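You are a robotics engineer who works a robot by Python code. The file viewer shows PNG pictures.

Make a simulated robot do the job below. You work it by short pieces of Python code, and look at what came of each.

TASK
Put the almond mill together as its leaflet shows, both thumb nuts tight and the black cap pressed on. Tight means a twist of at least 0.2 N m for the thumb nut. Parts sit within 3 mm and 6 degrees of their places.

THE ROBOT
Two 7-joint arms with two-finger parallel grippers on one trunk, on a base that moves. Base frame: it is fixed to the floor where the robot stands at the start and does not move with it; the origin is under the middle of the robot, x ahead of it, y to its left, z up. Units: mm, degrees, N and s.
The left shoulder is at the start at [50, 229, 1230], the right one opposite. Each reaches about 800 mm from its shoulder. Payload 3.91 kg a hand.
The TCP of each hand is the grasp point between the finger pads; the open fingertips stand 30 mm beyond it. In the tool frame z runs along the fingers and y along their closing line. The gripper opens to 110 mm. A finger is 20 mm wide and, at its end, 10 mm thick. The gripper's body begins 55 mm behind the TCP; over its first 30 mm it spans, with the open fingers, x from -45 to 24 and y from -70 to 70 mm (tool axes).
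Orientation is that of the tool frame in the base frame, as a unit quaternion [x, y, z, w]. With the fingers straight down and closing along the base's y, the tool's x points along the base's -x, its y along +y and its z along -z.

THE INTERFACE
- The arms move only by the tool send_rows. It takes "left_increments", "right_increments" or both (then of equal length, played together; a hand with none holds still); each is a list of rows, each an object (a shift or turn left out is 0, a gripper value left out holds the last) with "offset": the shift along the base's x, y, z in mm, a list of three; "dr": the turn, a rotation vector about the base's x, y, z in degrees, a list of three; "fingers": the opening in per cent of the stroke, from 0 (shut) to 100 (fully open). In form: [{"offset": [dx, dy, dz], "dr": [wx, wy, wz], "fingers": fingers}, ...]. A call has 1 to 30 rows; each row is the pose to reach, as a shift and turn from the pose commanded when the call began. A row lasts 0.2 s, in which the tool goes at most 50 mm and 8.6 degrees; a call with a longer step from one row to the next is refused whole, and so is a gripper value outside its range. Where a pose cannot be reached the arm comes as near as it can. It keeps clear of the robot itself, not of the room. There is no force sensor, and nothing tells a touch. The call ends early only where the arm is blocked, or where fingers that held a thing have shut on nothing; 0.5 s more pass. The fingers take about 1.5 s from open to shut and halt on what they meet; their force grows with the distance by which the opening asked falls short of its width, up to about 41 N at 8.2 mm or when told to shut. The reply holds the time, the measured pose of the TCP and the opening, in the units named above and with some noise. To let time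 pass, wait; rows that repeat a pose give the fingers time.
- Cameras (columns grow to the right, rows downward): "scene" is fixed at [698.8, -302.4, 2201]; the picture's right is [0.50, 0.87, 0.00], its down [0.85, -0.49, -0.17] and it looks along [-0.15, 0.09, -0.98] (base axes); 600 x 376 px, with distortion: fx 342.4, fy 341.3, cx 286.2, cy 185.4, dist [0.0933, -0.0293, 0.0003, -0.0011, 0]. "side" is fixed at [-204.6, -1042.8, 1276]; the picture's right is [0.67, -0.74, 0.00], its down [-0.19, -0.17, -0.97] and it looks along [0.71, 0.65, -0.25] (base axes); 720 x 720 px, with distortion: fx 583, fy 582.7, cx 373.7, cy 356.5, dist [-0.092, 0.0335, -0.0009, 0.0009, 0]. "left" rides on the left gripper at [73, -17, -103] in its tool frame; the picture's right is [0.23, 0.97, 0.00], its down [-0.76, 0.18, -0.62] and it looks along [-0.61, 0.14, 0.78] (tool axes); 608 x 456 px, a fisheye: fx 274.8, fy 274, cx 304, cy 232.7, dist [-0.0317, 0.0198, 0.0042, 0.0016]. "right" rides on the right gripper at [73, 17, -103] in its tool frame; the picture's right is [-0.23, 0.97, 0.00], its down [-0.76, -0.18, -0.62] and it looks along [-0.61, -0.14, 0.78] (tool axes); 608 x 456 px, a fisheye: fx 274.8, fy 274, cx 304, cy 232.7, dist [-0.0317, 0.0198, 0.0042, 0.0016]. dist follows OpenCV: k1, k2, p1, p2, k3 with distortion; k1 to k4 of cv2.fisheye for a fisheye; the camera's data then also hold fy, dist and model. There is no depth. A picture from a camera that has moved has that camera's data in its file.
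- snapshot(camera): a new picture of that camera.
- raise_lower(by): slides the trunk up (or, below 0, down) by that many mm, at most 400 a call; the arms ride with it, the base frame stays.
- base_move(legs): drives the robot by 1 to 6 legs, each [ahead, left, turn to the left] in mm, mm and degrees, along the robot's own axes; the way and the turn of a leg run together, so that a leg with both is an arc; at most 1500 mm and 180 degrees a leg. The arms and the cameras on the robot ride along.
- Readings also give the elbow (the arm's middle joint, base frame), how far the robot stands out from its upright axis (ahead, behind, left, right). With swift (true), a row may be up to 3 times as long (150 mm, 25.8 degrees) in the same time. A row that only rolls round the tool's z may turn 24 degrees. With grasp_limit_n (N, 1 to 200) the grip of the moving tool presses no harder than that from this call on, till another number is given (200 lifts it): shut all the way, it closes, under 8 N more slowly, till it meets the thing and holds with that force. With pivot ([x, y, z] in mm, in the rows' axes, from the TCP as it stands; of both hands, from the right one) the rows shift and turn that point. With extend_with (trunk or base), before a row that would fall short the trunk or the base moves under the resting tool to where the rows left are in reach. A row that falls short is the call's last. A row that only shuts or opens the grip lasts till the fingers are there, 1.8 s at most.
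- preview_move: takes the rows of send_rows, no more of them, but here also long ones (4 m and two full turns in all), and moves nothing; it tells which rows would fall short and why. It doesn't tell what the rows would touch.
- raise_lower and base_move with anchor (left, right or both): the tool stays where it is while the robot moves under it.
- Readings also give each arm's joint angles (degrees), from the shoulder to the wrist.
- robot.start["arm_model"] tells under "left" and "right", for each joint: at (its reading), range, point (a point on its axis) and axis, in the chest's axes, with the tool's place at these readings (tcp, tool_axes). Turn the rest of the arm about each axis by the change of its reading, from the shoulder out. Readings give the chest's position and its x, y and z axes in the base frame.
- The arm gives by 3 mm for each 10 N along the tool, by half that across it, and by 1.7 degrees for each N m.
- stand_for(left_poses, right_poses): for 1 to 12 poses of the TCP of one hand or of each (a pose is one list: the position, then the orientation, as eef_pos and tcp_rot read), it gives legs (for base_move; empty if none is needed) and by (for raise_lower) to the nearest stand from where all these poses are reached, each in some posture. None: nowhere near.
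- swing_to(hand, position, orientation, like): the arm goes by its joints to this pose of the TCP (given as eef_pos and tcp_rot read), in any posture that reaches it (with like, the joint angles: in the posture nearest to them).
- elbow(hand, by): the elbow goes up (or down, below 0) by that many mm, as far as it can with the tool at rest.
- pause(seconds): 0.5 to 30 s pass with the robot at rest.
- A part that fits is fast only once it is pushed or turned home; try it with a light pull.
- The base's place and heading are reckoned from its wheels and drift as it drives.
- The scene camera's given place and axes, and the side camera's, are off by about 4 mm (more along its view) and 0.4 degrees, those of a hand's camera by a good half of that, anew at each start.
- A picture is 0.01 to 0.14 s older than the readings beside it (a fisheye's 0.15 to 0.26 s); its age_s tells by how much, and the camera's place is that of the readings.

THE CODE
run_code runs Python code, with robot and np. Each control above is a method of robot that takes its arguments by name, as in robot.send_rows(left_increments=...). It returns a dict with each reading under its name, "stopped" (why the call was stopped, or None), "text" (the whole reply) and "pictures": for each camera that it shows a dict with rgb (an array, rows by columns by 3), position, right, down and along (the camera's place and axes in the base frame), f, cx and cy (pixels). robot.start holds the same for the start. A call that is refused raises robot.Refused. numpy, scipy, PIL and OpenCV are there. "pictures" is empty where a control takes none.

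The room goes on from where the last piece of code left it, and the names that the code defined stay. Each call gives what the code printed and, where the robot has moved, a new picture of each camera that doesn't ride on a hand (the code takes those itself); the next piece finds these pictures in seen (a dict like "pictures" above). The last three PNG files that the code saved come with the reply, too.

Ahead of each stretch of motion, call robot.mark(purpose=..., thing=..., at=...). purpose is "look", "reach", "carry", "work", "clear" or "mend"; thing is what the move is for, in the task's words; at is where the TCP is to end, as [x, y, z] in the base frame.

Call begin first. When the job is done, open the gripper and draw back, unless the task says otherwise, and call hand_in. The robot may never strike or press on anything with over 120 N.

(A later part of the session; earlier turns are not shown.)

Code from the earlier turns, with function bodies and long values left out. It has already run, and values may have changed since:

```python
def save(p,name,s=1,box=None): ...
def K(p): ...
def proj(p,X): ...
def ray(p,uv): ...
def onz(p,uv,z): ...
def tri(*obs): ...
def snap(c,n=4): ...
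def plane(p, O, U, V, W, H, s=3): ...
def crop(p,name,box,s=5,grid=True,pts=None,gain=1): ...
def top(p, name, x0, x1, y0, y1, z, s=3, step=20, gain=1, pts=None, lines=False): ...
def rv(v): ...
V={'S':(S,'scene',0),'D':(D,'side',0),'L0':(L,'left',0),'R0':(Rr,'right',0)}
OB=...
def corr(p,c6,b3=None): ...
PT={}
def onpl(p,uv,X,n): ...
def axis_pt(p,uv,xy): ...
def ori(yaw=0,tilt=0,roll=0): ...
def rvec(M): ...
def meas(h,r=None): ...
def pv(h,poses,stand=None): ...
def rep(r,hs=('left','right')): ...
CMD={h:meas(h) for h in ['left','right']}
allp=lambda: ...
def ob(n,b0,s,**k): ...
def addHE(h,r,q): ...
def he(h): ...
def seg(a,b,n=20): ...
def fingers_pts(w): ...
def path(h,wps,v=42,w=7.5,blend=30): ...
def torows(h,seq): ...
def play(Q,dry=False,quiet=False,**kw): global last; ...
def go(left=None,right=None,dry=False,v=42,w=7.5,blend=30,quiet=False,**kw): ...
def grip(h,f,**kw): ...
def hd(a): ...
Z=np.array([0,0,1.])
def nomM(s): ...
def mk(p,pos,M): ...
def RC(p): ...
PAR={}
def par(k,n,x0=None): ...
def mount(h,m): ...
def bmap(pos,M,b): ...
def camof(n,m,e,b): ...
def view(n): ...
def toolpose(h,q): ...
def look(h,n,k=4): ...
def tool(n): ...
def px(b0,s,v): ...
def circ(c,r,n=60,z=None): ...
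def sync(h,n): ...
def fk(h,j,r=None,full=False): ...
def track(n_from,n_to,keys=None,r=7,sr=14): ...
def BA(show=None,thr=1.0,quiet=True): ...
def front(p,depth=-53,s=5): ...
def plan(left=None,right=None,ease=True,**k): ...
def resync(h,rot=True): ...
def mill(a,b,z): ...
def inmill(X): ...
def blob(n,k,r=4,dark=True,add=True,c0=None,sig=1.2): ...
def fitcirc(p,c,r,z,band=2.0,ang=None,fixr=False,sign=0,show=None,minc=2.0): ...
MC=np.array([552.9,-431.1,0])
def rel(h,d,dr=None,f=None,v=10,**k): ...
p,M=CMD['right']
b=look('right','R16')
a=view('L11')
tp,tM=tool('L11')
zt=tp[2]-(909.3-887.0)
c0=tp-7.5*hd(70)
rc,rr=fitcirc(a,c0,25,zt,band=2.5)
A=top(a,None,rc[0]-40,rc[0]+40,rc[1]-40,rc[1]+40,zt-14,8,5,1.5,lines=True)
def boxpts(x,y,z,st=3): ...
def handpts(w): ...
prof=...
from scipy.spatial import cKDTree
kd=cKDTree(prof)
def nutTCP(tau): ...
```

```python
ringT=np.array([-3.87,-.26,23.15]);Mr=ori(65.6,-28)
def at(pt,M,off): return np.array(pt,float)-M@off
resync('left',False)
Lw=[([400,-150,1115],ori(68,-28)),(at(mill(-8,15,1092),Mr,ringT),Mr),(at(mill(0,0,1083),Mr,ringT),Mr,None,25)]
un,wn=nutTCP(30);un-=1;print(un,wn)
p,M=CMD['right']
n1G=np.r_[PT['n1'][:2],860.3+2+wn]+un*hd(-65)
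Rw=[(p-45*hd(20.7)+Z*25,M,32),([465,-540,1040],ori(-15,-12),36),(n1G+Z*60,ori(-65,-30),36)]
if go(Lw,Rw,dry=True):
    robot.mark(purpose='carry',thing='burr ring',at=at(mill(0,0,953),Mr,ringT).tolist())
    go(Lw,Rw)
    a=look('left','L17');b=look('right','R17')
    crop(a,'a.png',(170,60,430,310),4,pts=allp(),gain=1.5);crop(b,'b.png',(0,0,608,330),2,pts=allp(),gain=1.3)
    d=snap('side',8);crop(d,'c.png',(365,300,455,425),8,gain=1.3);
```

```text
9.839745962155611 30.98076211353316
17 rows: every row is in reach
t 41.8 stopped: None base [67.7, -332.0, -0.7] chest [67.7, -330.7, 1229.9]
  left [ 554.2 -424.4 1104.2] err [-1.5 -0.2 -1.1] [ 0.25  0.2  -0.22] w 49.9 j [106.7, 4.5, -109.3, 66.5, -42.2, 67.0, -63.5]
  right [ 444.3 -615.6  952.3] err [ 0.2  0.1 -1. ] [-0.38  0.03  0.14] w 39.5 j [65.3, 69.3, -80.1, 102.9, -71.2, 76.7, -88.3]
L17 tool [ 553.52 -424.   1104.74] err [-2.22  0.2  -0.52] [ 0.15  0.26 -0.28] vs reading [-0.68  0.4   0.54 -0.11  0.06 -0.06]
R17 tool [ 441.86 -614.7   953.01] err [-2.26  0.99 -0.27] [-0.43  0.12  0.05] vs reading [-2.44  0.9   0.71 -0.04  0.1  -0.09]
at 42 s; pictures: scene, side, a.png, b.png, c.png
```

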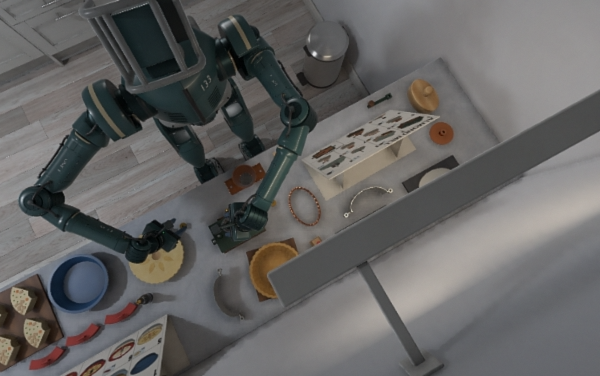

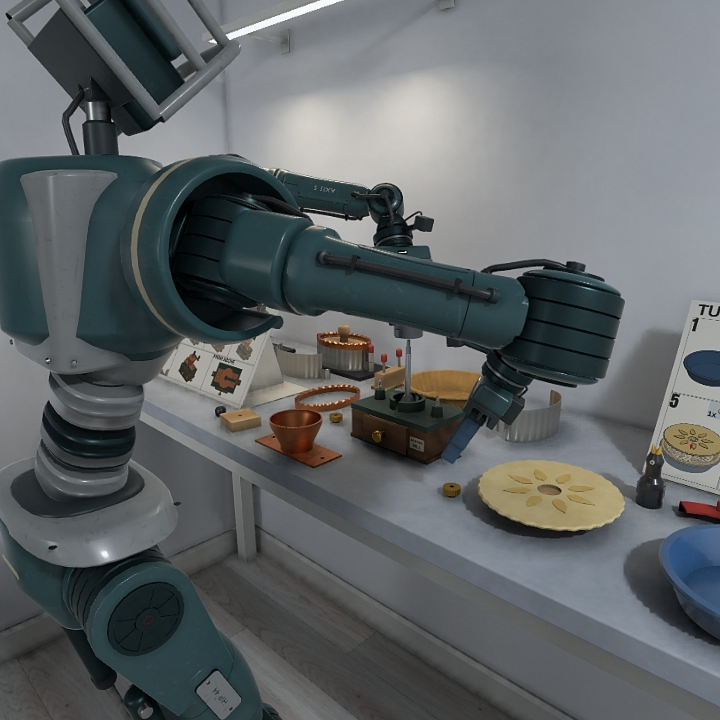

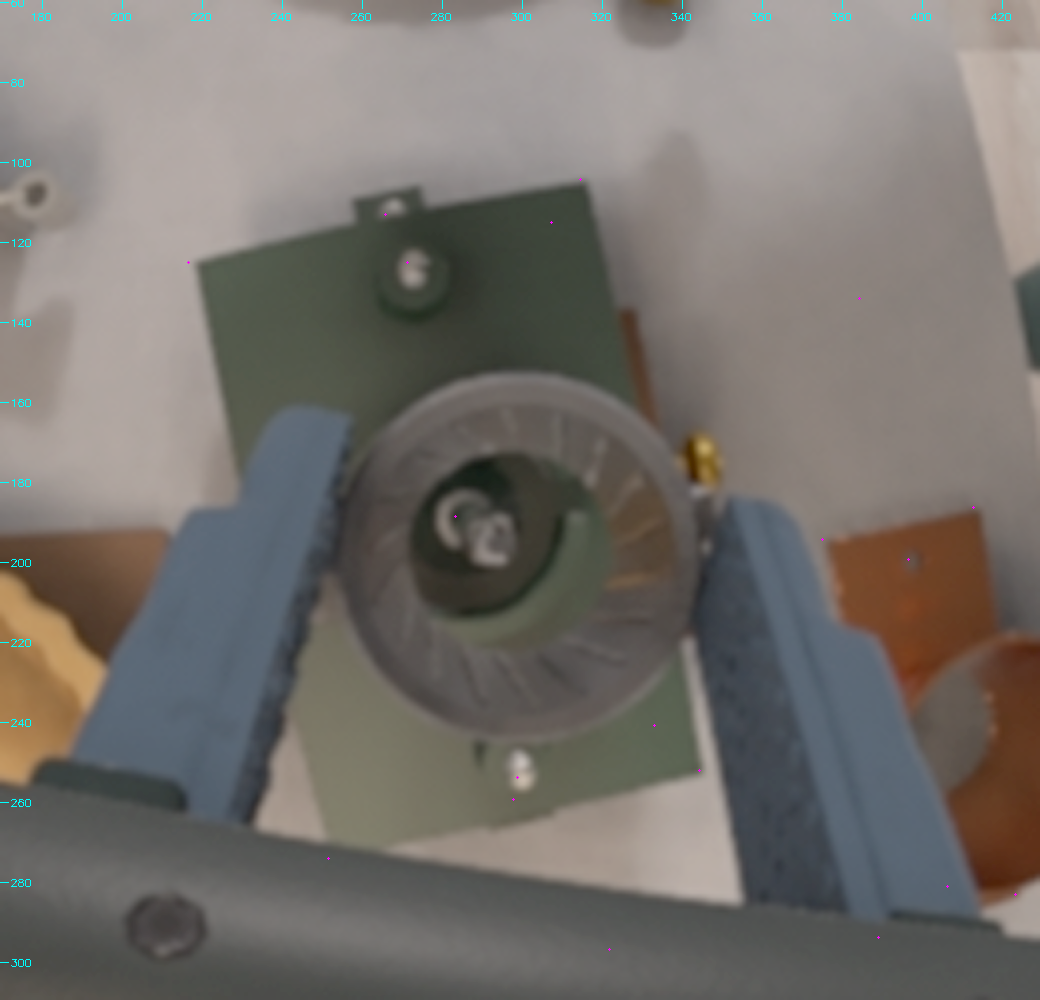

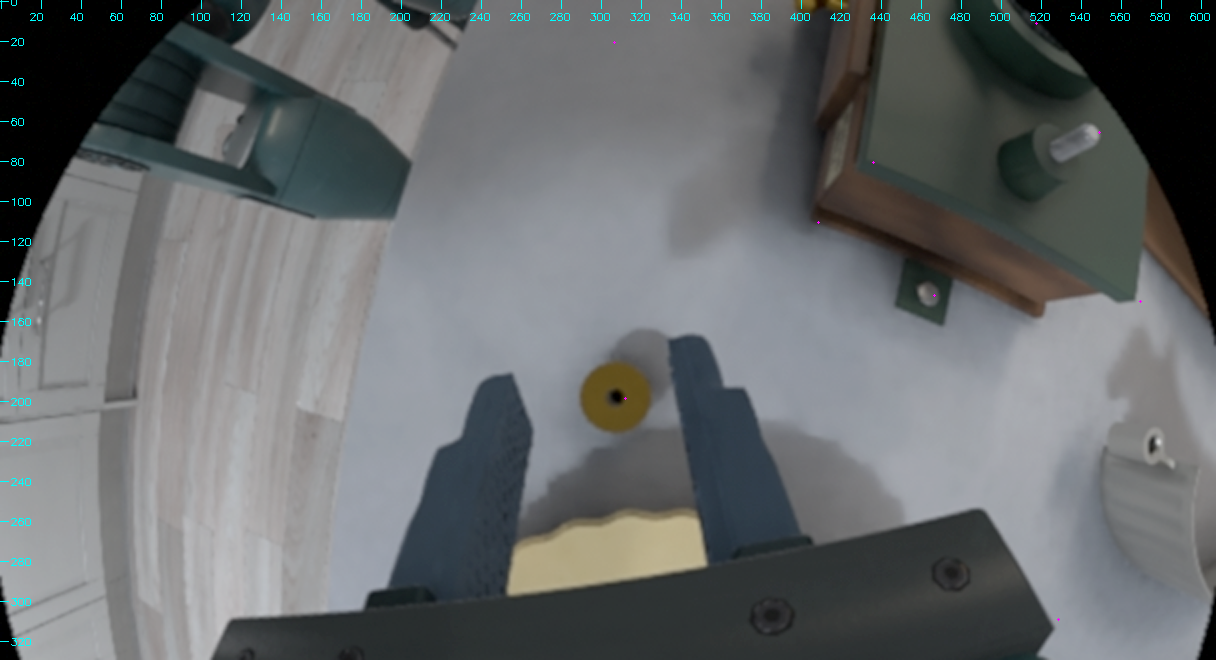

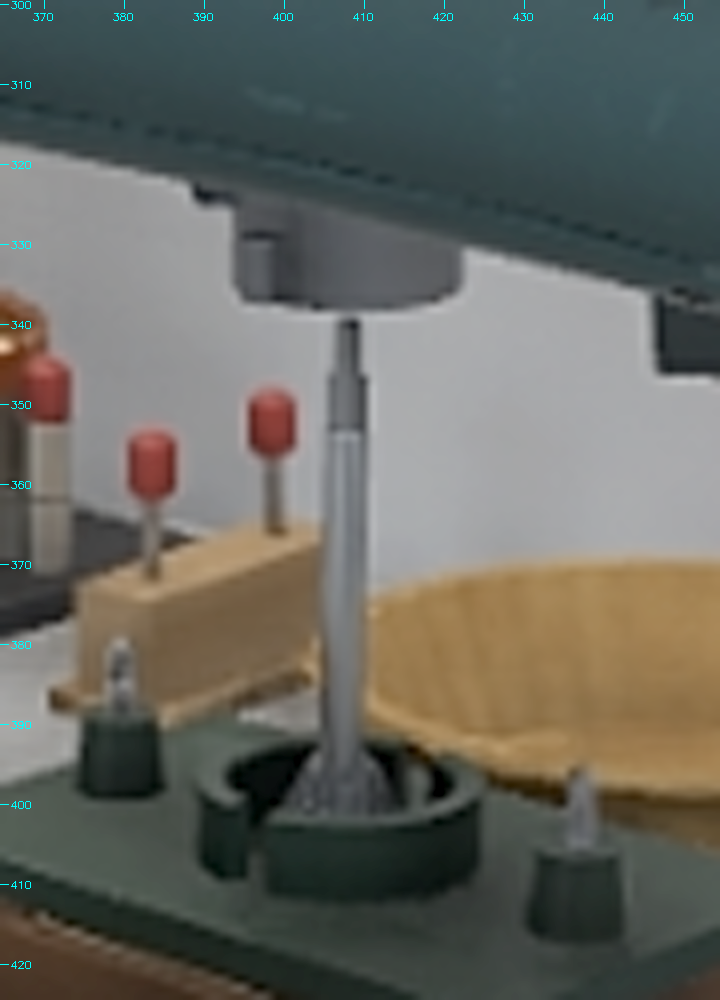

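```python
ob('L17',(170,60),4,BR=(194,262),FR=(586,180),FL=(703,772),sR=(414,266),sL=(521,778))
blob('L17','hR',r=3,dark=True,sig=1.5,add=False)
blob('R17','n1',r=7,sig=2.5,add=False)
crop(view('R17'),'c.png',(395,40,590,175),6,gain=1.4)
rel('left',[2.2,0,-109.5],dr=[-.2,-.2,.2],v=24)
a=look('left','L18')
crop(a,'a.png',(150,50,430,310),4,pts=allp(),gain=1.6)
d=snap('side',8);crop(d,'b.png',(365,320,455,425),10,gain=1.4);
```

```text
L17 hR [398.55 199.65] d [1.8 0.3] -3.5
R17 n1 [307.55 198.05] d [-4.5 -0.8] -19.1
t 43.6 stopped: None base [67.7, -332.0, -0.7] chest [67.8, -330.8, 1229.9]
  left [ 558.2 -424.2  996. ] err [0.3 0.  0.2] [ 0.28 -0.04  0.02] w 49.9 j [96.3, 3.0, -114.6, 65.3, -46.4, 57.2, -67.2]
L18 tool [ 556.92 -425.97  995.05] err [-1.03 -1.77 -0.71] [0.26 0.05 0.05] vs reading [-1.28 -1.77 -0.95 -0.02  0.1   0.02]
at 44 s; pictures: scene, side, c.png, a.png, b.png
```

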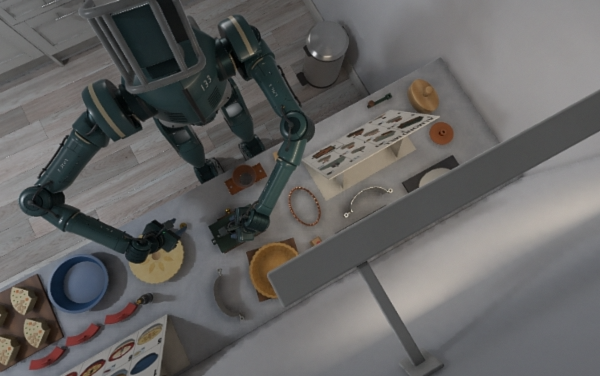

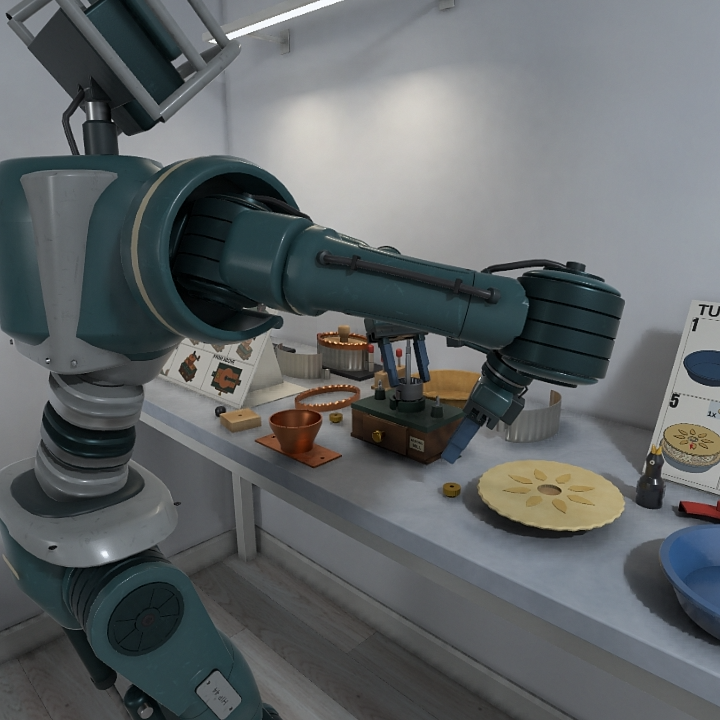

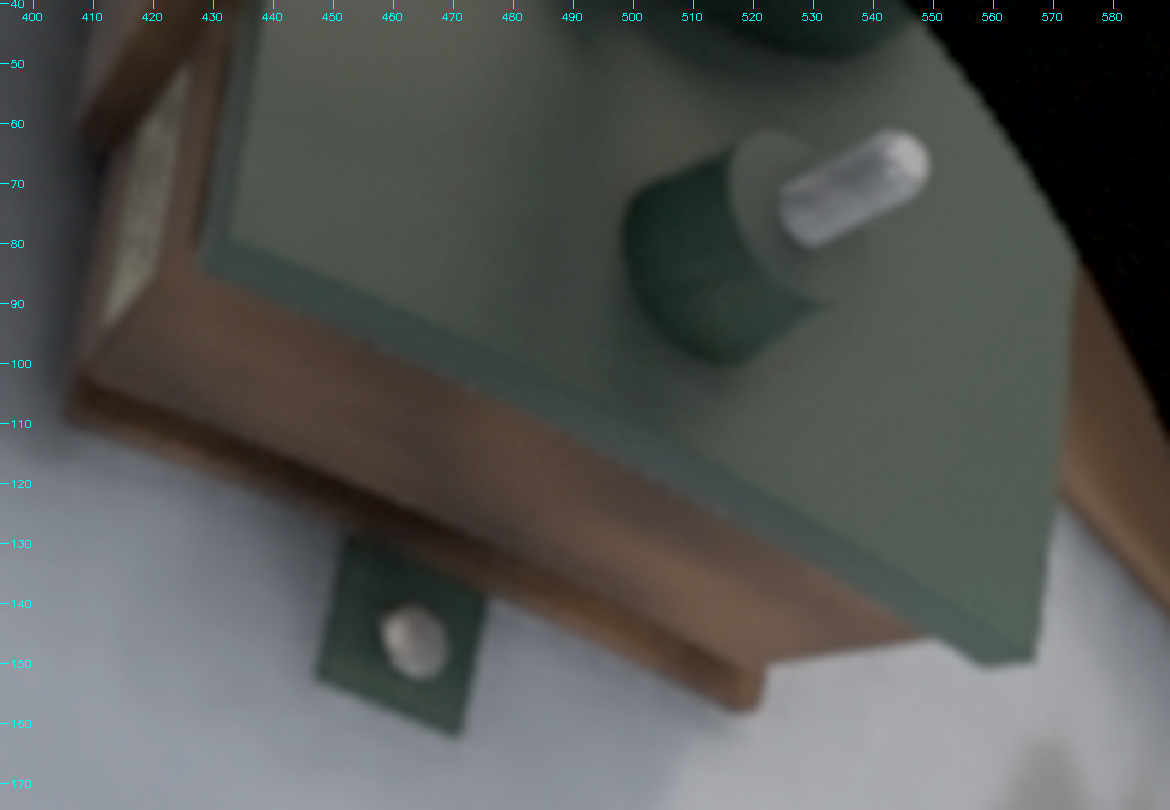

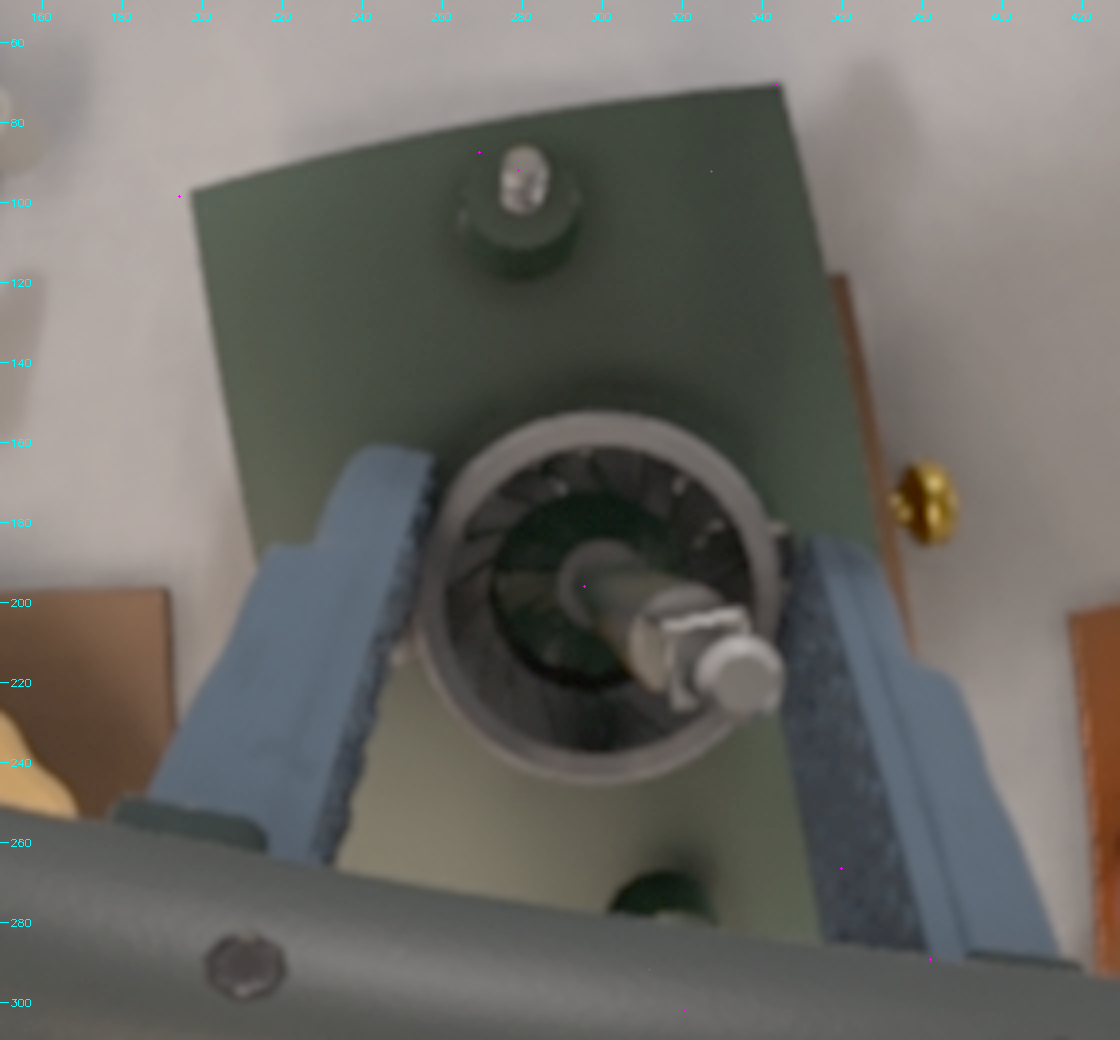

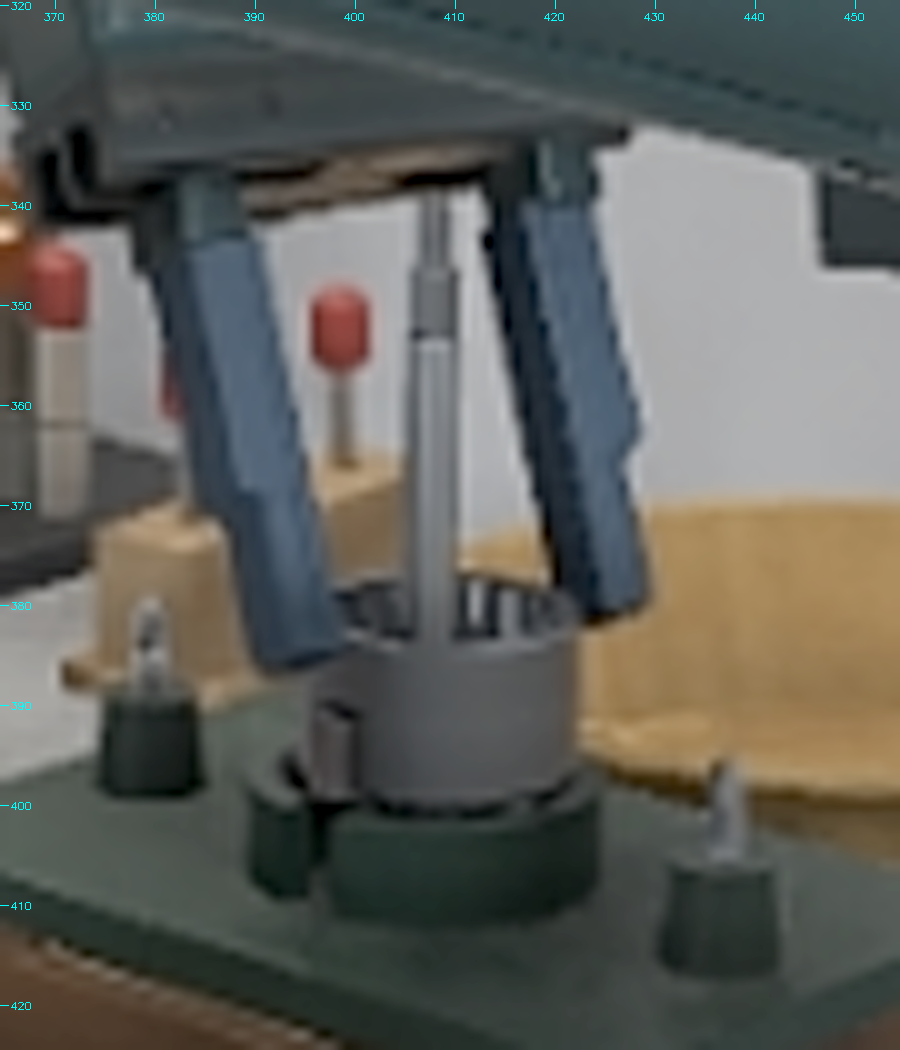

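```python
ob('L18',(150,50),4,BR=(190,189),FR=(784,82),sR=(525,162))
OB['R17']={'n1':(307.3,197.6)}
ob('R17',(395,40),6,FR=(229,232),BR=(1037,662),sR=(911,154),bFR=(60,418))
BA(['bush','sL','sR','n1'])
for n in ['L17','L18','R17']: print(n,PAR['e'+n].round(2),tool(n)[0].round(2))
a=view('L18');tp,tM=tool('L18');X=tp+tM@ringT
rc,_=fitcirc(a,X,24.7,X[2]);fitcirc(a,X,21.1,X[2]);
fitcirc(a,PT['sR'],8.6,943.5);fitcirc(a,MC,7.3,950,ang=[(-130,70)])
fitcirc(view('R17'),PT['n1'],12.5,PT['n1'][2])
A=top(a,None,513,593,-471,-391,X[2]-14,8,5,1.7,lines=True);B=top(a,None,543,563,-441,-421,1035,32,5,1.3,lines=True);save(np.hstack([A,B]),'a.png')
```

```text
cost 230.4
D rms 0.30 {'wFR': [-1.3, 0.5]}
L0 rms 0.54 {'FL': [-2.3, 1.4], 'sR': [-1.5, 0.5]}
b0 [-1.01 -3.26 -0.45] [0.7  0.63 0.09]
fg [-0.74  0.83 -0.8 ] [0.11 0.17 0.7 ]
mleft [-1.48  1.31  2.58 -0.24 -0.18  0.22] [0.42 0.31 0.76 0.09 0.1  0.08]
mright [-2.71  2.53  7.35 -0.17 -0.14 -0.02] [0.37 0.25 0.71 0.07 0.1  0.07]
mscene [ 0.19  0.9  -2.14 -0.22  0.2  -0.14] [3.5  3.51 2.96 0.15 0.15 0.15]
mside [-2.18  3.74  1.92 -0.07  0.01 -0.15] [2.27 2.49 1.53 0.14 0.12 0.1 ]
bush [ 552.7 -431.2  925. ] [0.4 0.3 0.7]
sL [ 554.6 -365.3  960.2] [0.4 0.4 0.7]
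sR [ 550.8 -496.8  959.9] [0.4 0.3 0.7]
n1 [ 439.4 -606.7  873.2] [0.4 0.3 0.7]
L17 [ 0.14 -0.08  0.32 -0.08 -0.02  0.  ] [ 554.34 -424.48 1104.52]
L18 [ 0.03 -0.6  -0.23  0.01 -0.01  0.04] [ 558.23 -424.8   995.77]
R17 [ 0.24  0.56 -0.09  0.01 -0.06  0.07] [ 444.54 -615.04  952.21]
circle [ 555.34 -431.72] r 25.11 z 973.5 n 84 / 90 mad 0.16
circle [ 555.36 -431.64] r 20.81 z 973.5 n 83 / 90 mad 0.10
circle [ 551.14 -496.21] r 8.77 z 943.5 n 74 / 90 mad 0.10
circle [ 552.89 -431.56] r 7.06 z 950 n 50 / 50 mad 0.01
circle [ 439.29 -607.19] r 12.81 z 873.2 n 90 / 90 mad 0.09
at 44 s; pictures: a.png
```

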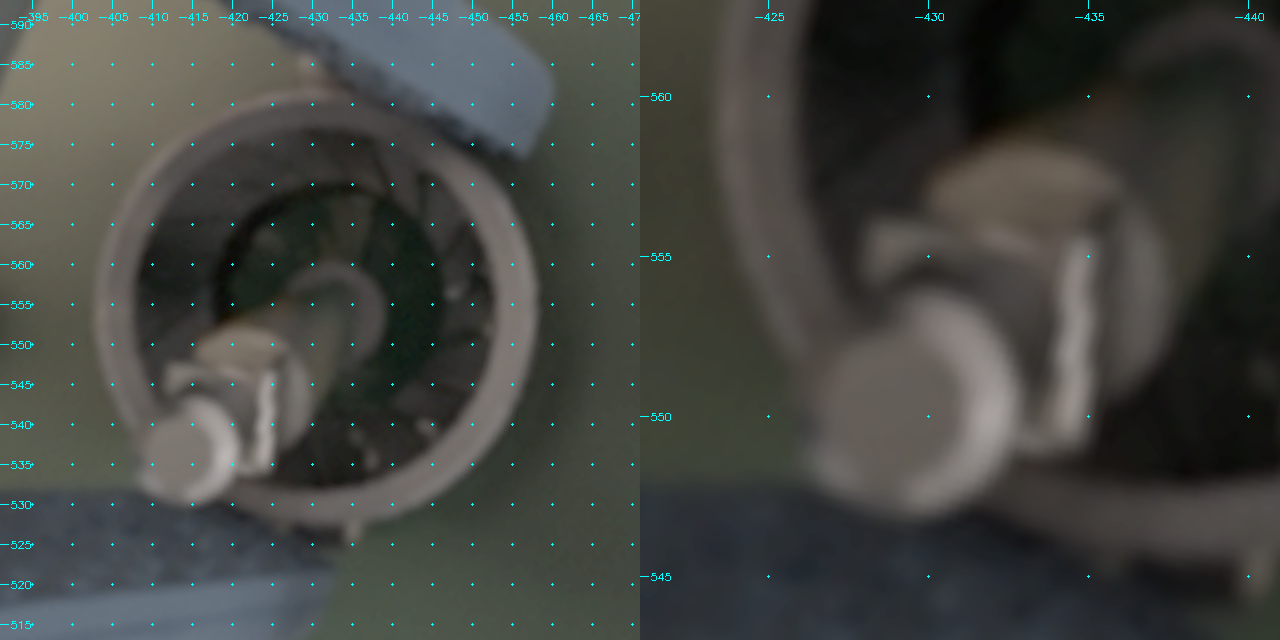

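```python
MC=np.array([552.8,-431.2,0])
p,M=CMD['left'];M=rv([0,0,-1.1])@M
go(left=[(p+[-2.6,.4,-1.5],M),(p+[-2.6,.4,-9],M)],v=3.5,blend=0)
e=meas('left')[0]-CMD['left'][0]
a=look('left','L19');crop(a,'a.png',(150,50,430,310),4,pts=allp(),gain=1.6)
d=snap('side',8);crop(d,'b.png',(365,340,455,425),10,gain=1.4);
```

```text
t 44.8 stopped: None base [67.7, -332.0, -0.7] chest [67.8, -330.7, 1229.9]
  left [ 555.4 -423.2  985.5] err [ 0.1  0.6 -1.3] [ 0.32 -0.05  0.11] w 49.9 j [95.4, 3.0, -114.7, 65.4, -46.9, 57.0, -68.3]
L19 tool [ 556.25 -423.33  987.31] err [0.9  0.48 0.56] [ 0.3  -0.02  0.04] vs reading [ 0.85 -0.13  1.81 -0.02  0.03 -0.07]
at 45 s; pictures: scene, side, a.png, b.png
```

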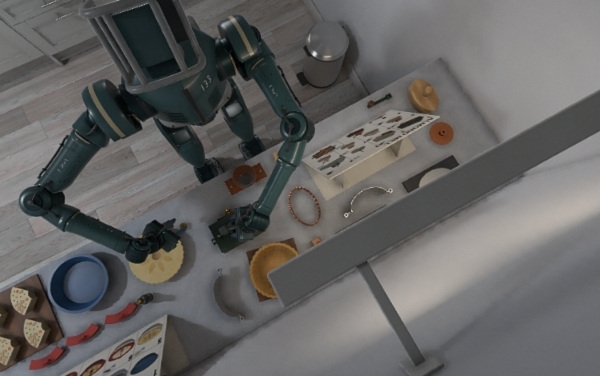

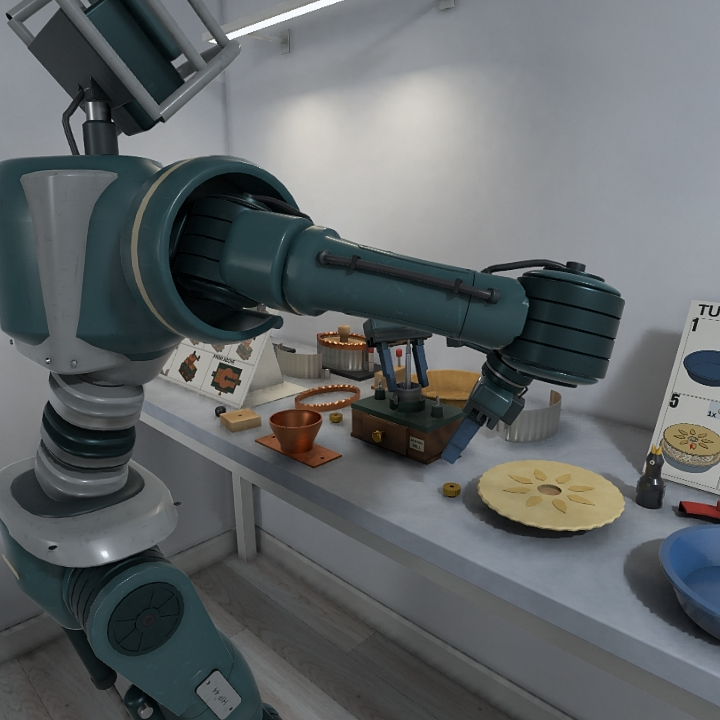

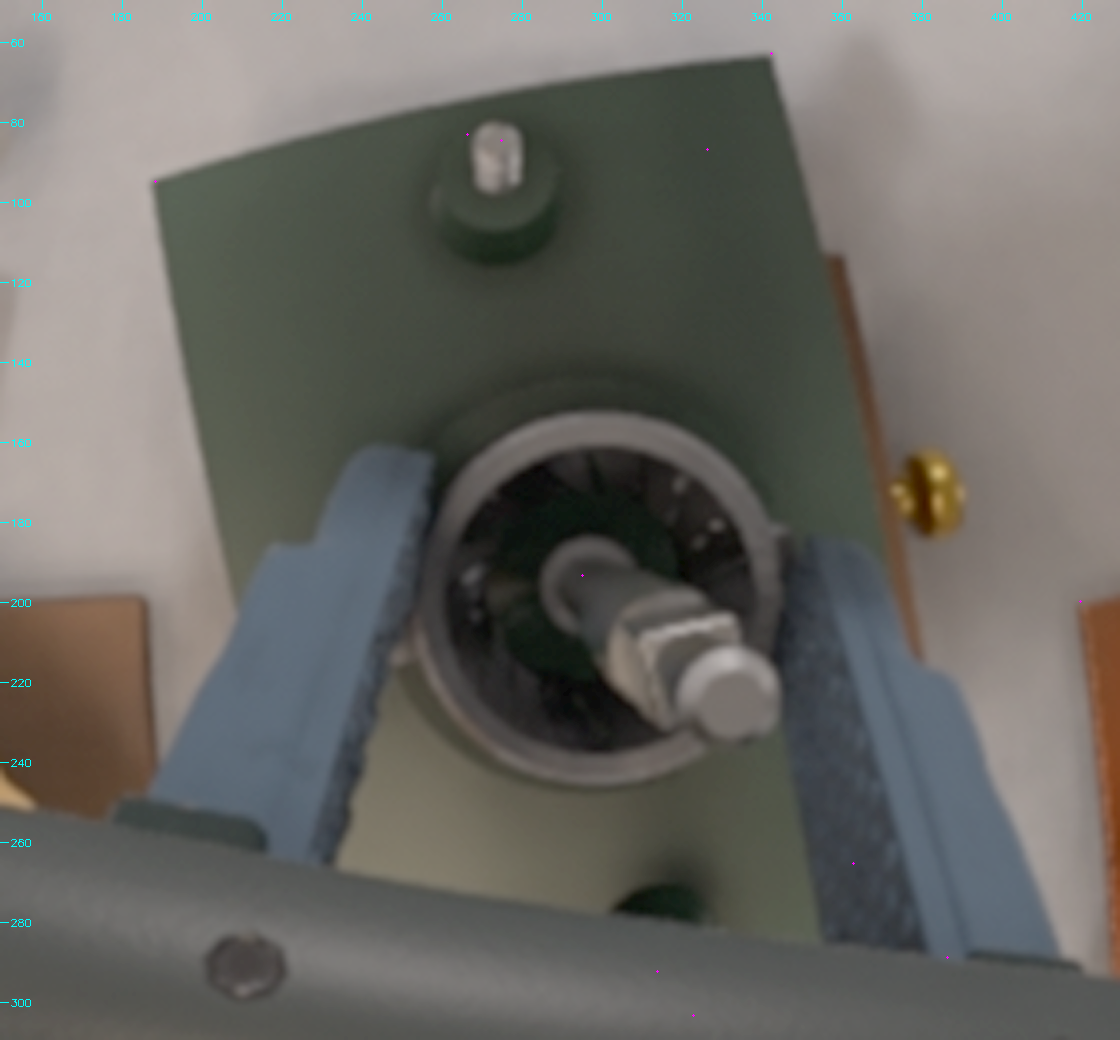

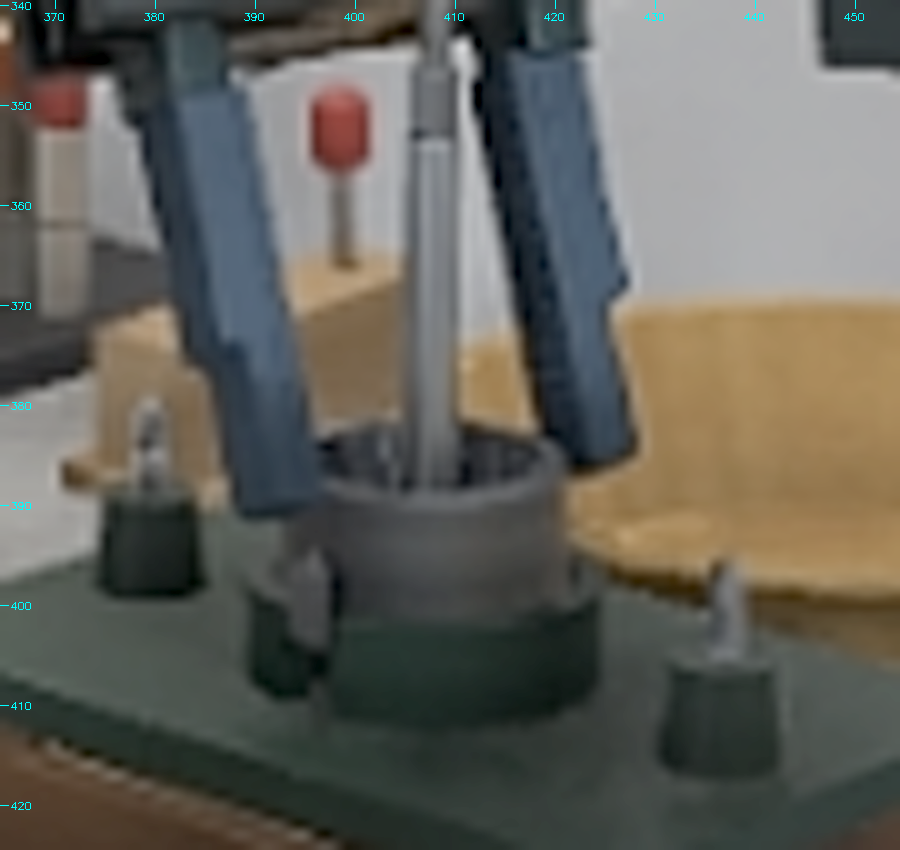

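```python
rel('left',[.2,-.3,-10.3],v=5)
robot.mark(purpose='clear',thing='burr ring',at=[582,-369,1050])
grip('left',57)
a=look('left','L20');crop(a,'a.png',(150,50,430,310),4,pts=allp(),gain=1.6)
def clear(seq,w,obst,extra=None):
    X=handpts(w) if extra is None else np.vstack([handpts(w),extra]);kd_=cKDTree(obst);o=[]
    for i in range(len(seq)):
        for t in ((.33,.66,1) if i else (1,)):
            p=seq[i][0]*t+seq[i-1][0]*(1-t);M=rv((t-1)*rvec(seq[i][1]@seq[i-1][1].T))@seq[i][1]
            o.append(kd_.query(p+X@M.T)[0].min())
    return np.round(o[::1]).astype(int)
shaftpts=seg(mill(0,0,950),mill(0,0,1047),50)
hc=(PT['hL']+PT['hR'])/2;hy=np.degrees(np.arctan2(*(PT['hL']-PT['hR'])[1::-1]))-90;print(hc,hy)
p,M=CMD['left']
Lw=[(p+60*hd(64.5)+Z*75,M,57),([480,-325,1040],ori(30,-14),100),([hc[0],hc[1],985],ori(hy,0),100)]
resync('right',False)
n1c=np.array([439.3,-607.2,0]);n1G=n1c+Z*(860.3+2+wn)+un*hd(-65)-PAR['eR17'][:3]
Rw=[(n1G,ori(-65,-30),36)]
Q=plan(Lw,Rw);print(clear(Q['left'],63,shaftpts)[:20],clear(Q['left'],110,shaftpts)[:20]);play(Q,dry=True)
```

```text
t 45.9 stopped: None base [67.7, -332.0, -0.7] chest [67.7, -330.7, 1229.9]
  left [ 555.2 -425.1  976.3] err [-0.3 -1.  -0.2] [ 0.32 -0.05  0.11] w 49.9 j [94.1, 2.5, -115.0, 64.5, -47.4, 56.4, -68.8]
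t 46.5 stopped: None base [67.7, -332.0, -0.7] chest [67.6, -330.7, 1229.9]
  left [ 555.3 -425.2  976.4] err [-0.2 -1.1 -0.1] [ 0.32 -0.05  0.11] w 62.7 j [94.1, 2.5, -115.0, 64.4, -47.4, 56.4, -68.8]
L20 tool [ 555.55 -424.9   976.23] err [ 0.01 -0.79 -0.22] [0.32 0.03 0.23] vs reading [ 0.25  0.3  -0.17  0.01  0.09  0.12]
[ 396.91543667 -311.44046986  862.73505195] -0.9672069167171458
[26 32 34 39 41 44 48 45 43 41 39 37 37 38 42 45 49 55 61 67] [26 37 49 59 60 61 64 58 52 47 41 36 32 28 26 26 29 32 37 44]
15 rows: every row is in reach
at 47 s; pictures: scene, side, a.png
```

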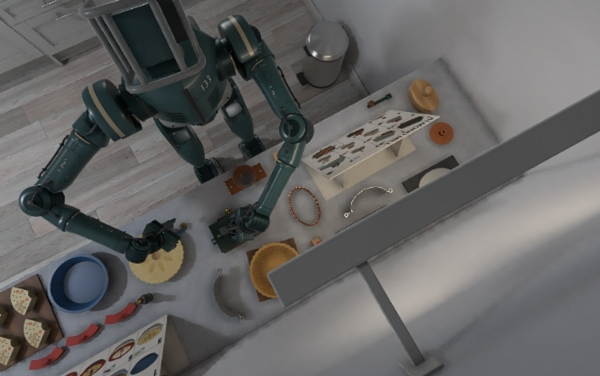

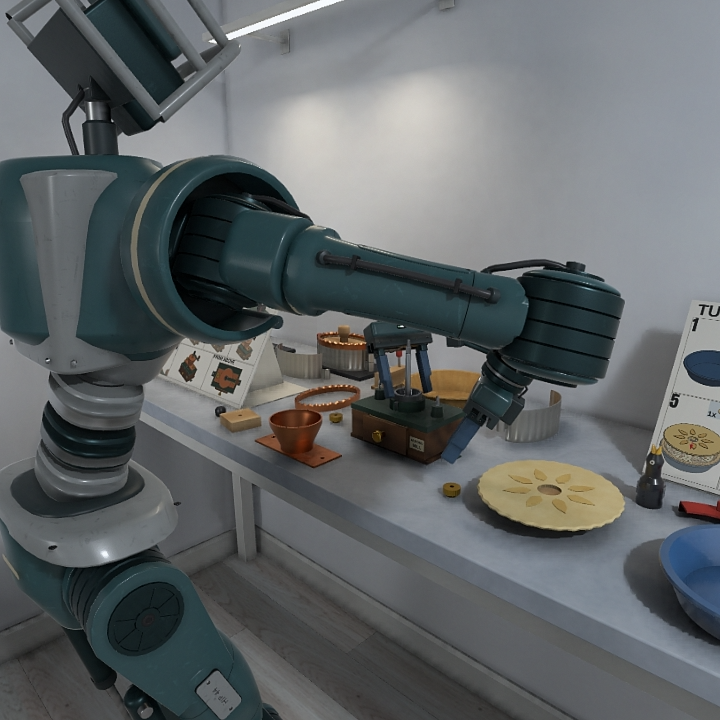

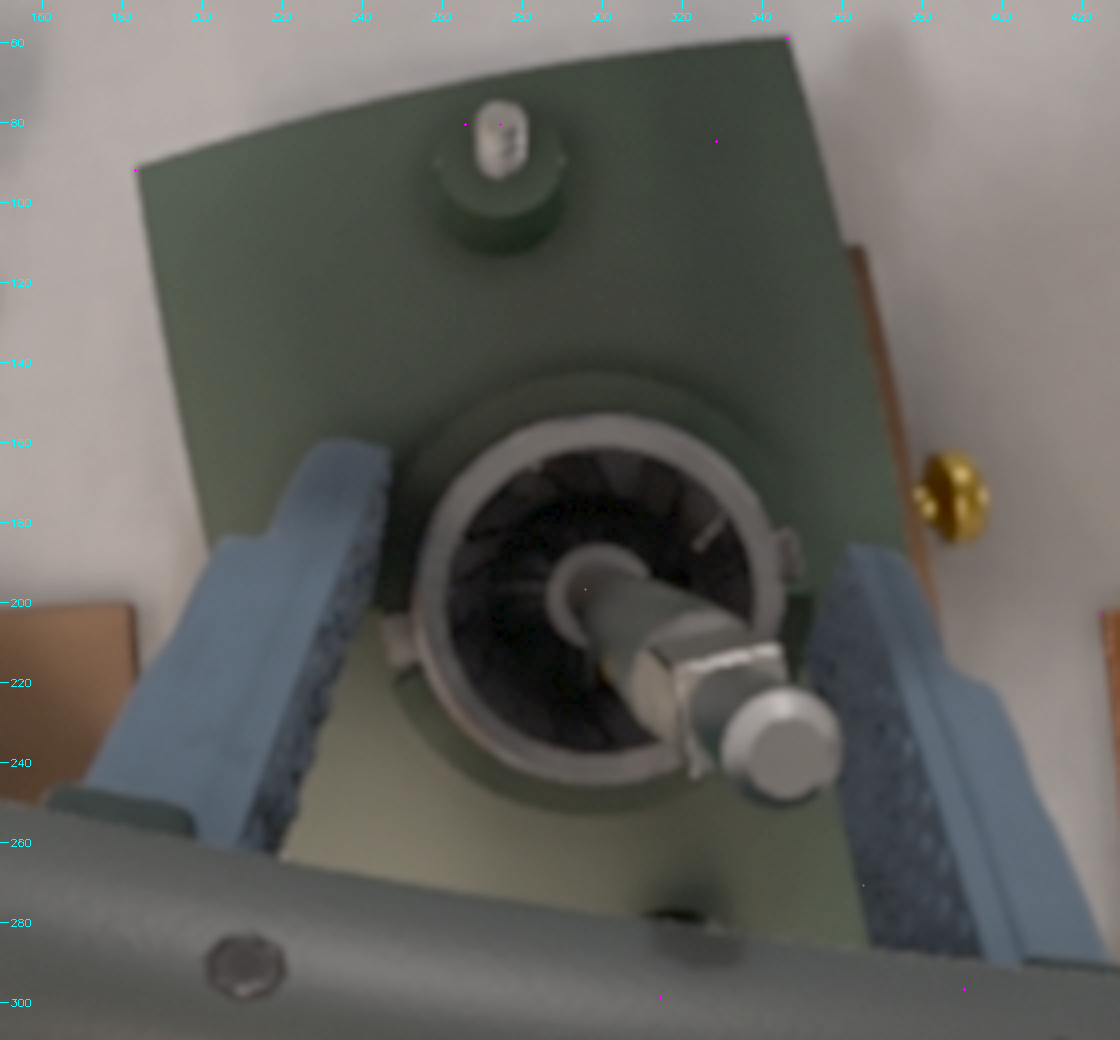

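```python
robot.mark(purpose='reach',thing='hopper and first thumb nut',at=[float(hc[0]),float(hc[1]),932])
play(Q)
a=look('left','L21');b=look('right','R21')
crop(a,'a.png',(60,40,440,310),3,pts=allp(),gain=1.4);crop(b,'b.png',(220,130,400,280),5,pts=allp(),gain=1.4)
V['D21']=(snap('side',8),'side',0);crop(view('D21'),'c.png',(345,330,505,510),6,gain=1.4,pts=np.vstack([circ(MC,25,24,950.4)]));
```

```text
t 49.8 stopped: None base [67.7, -332.0, -0.7] chest [67.5, -330.4, 1229.1]
  left [ 395.6 -311.   985.3] err [-1.3  0.4  0.3] [-0.12 -0.23 -0.06] w 110.1 j [113.0, 11.5, -122.7, 117.8, -80.7, 55.9, -83.5]
  right [ 443.3 -617.6  893.9] err [ 0.1 -0.9  0.5] [-0.45  0.07  0.25] w 39.5 j [59.4, 66.1, -82.4, 97.7, -74.0, 70.6, -93.0]
L21 tool [ 395.33 -311.4   985.87] err [-1.59  0.04  0.87] [-0.1  -0.25 -0.1 ] vs reading [-0.27 -0.4   0.57  0.02 -0.02 -0.04]
R21 tool [ 444.77 -617.27  894.12] err [ 1.55 -0.6   0.75] [-0.36  0.1   0.08] vs reading [ 1.47  0.33  0.22  0.09  0.03 -0.18]
at 50 s; pictures: scene, side, a.png, b.png, c.png
```

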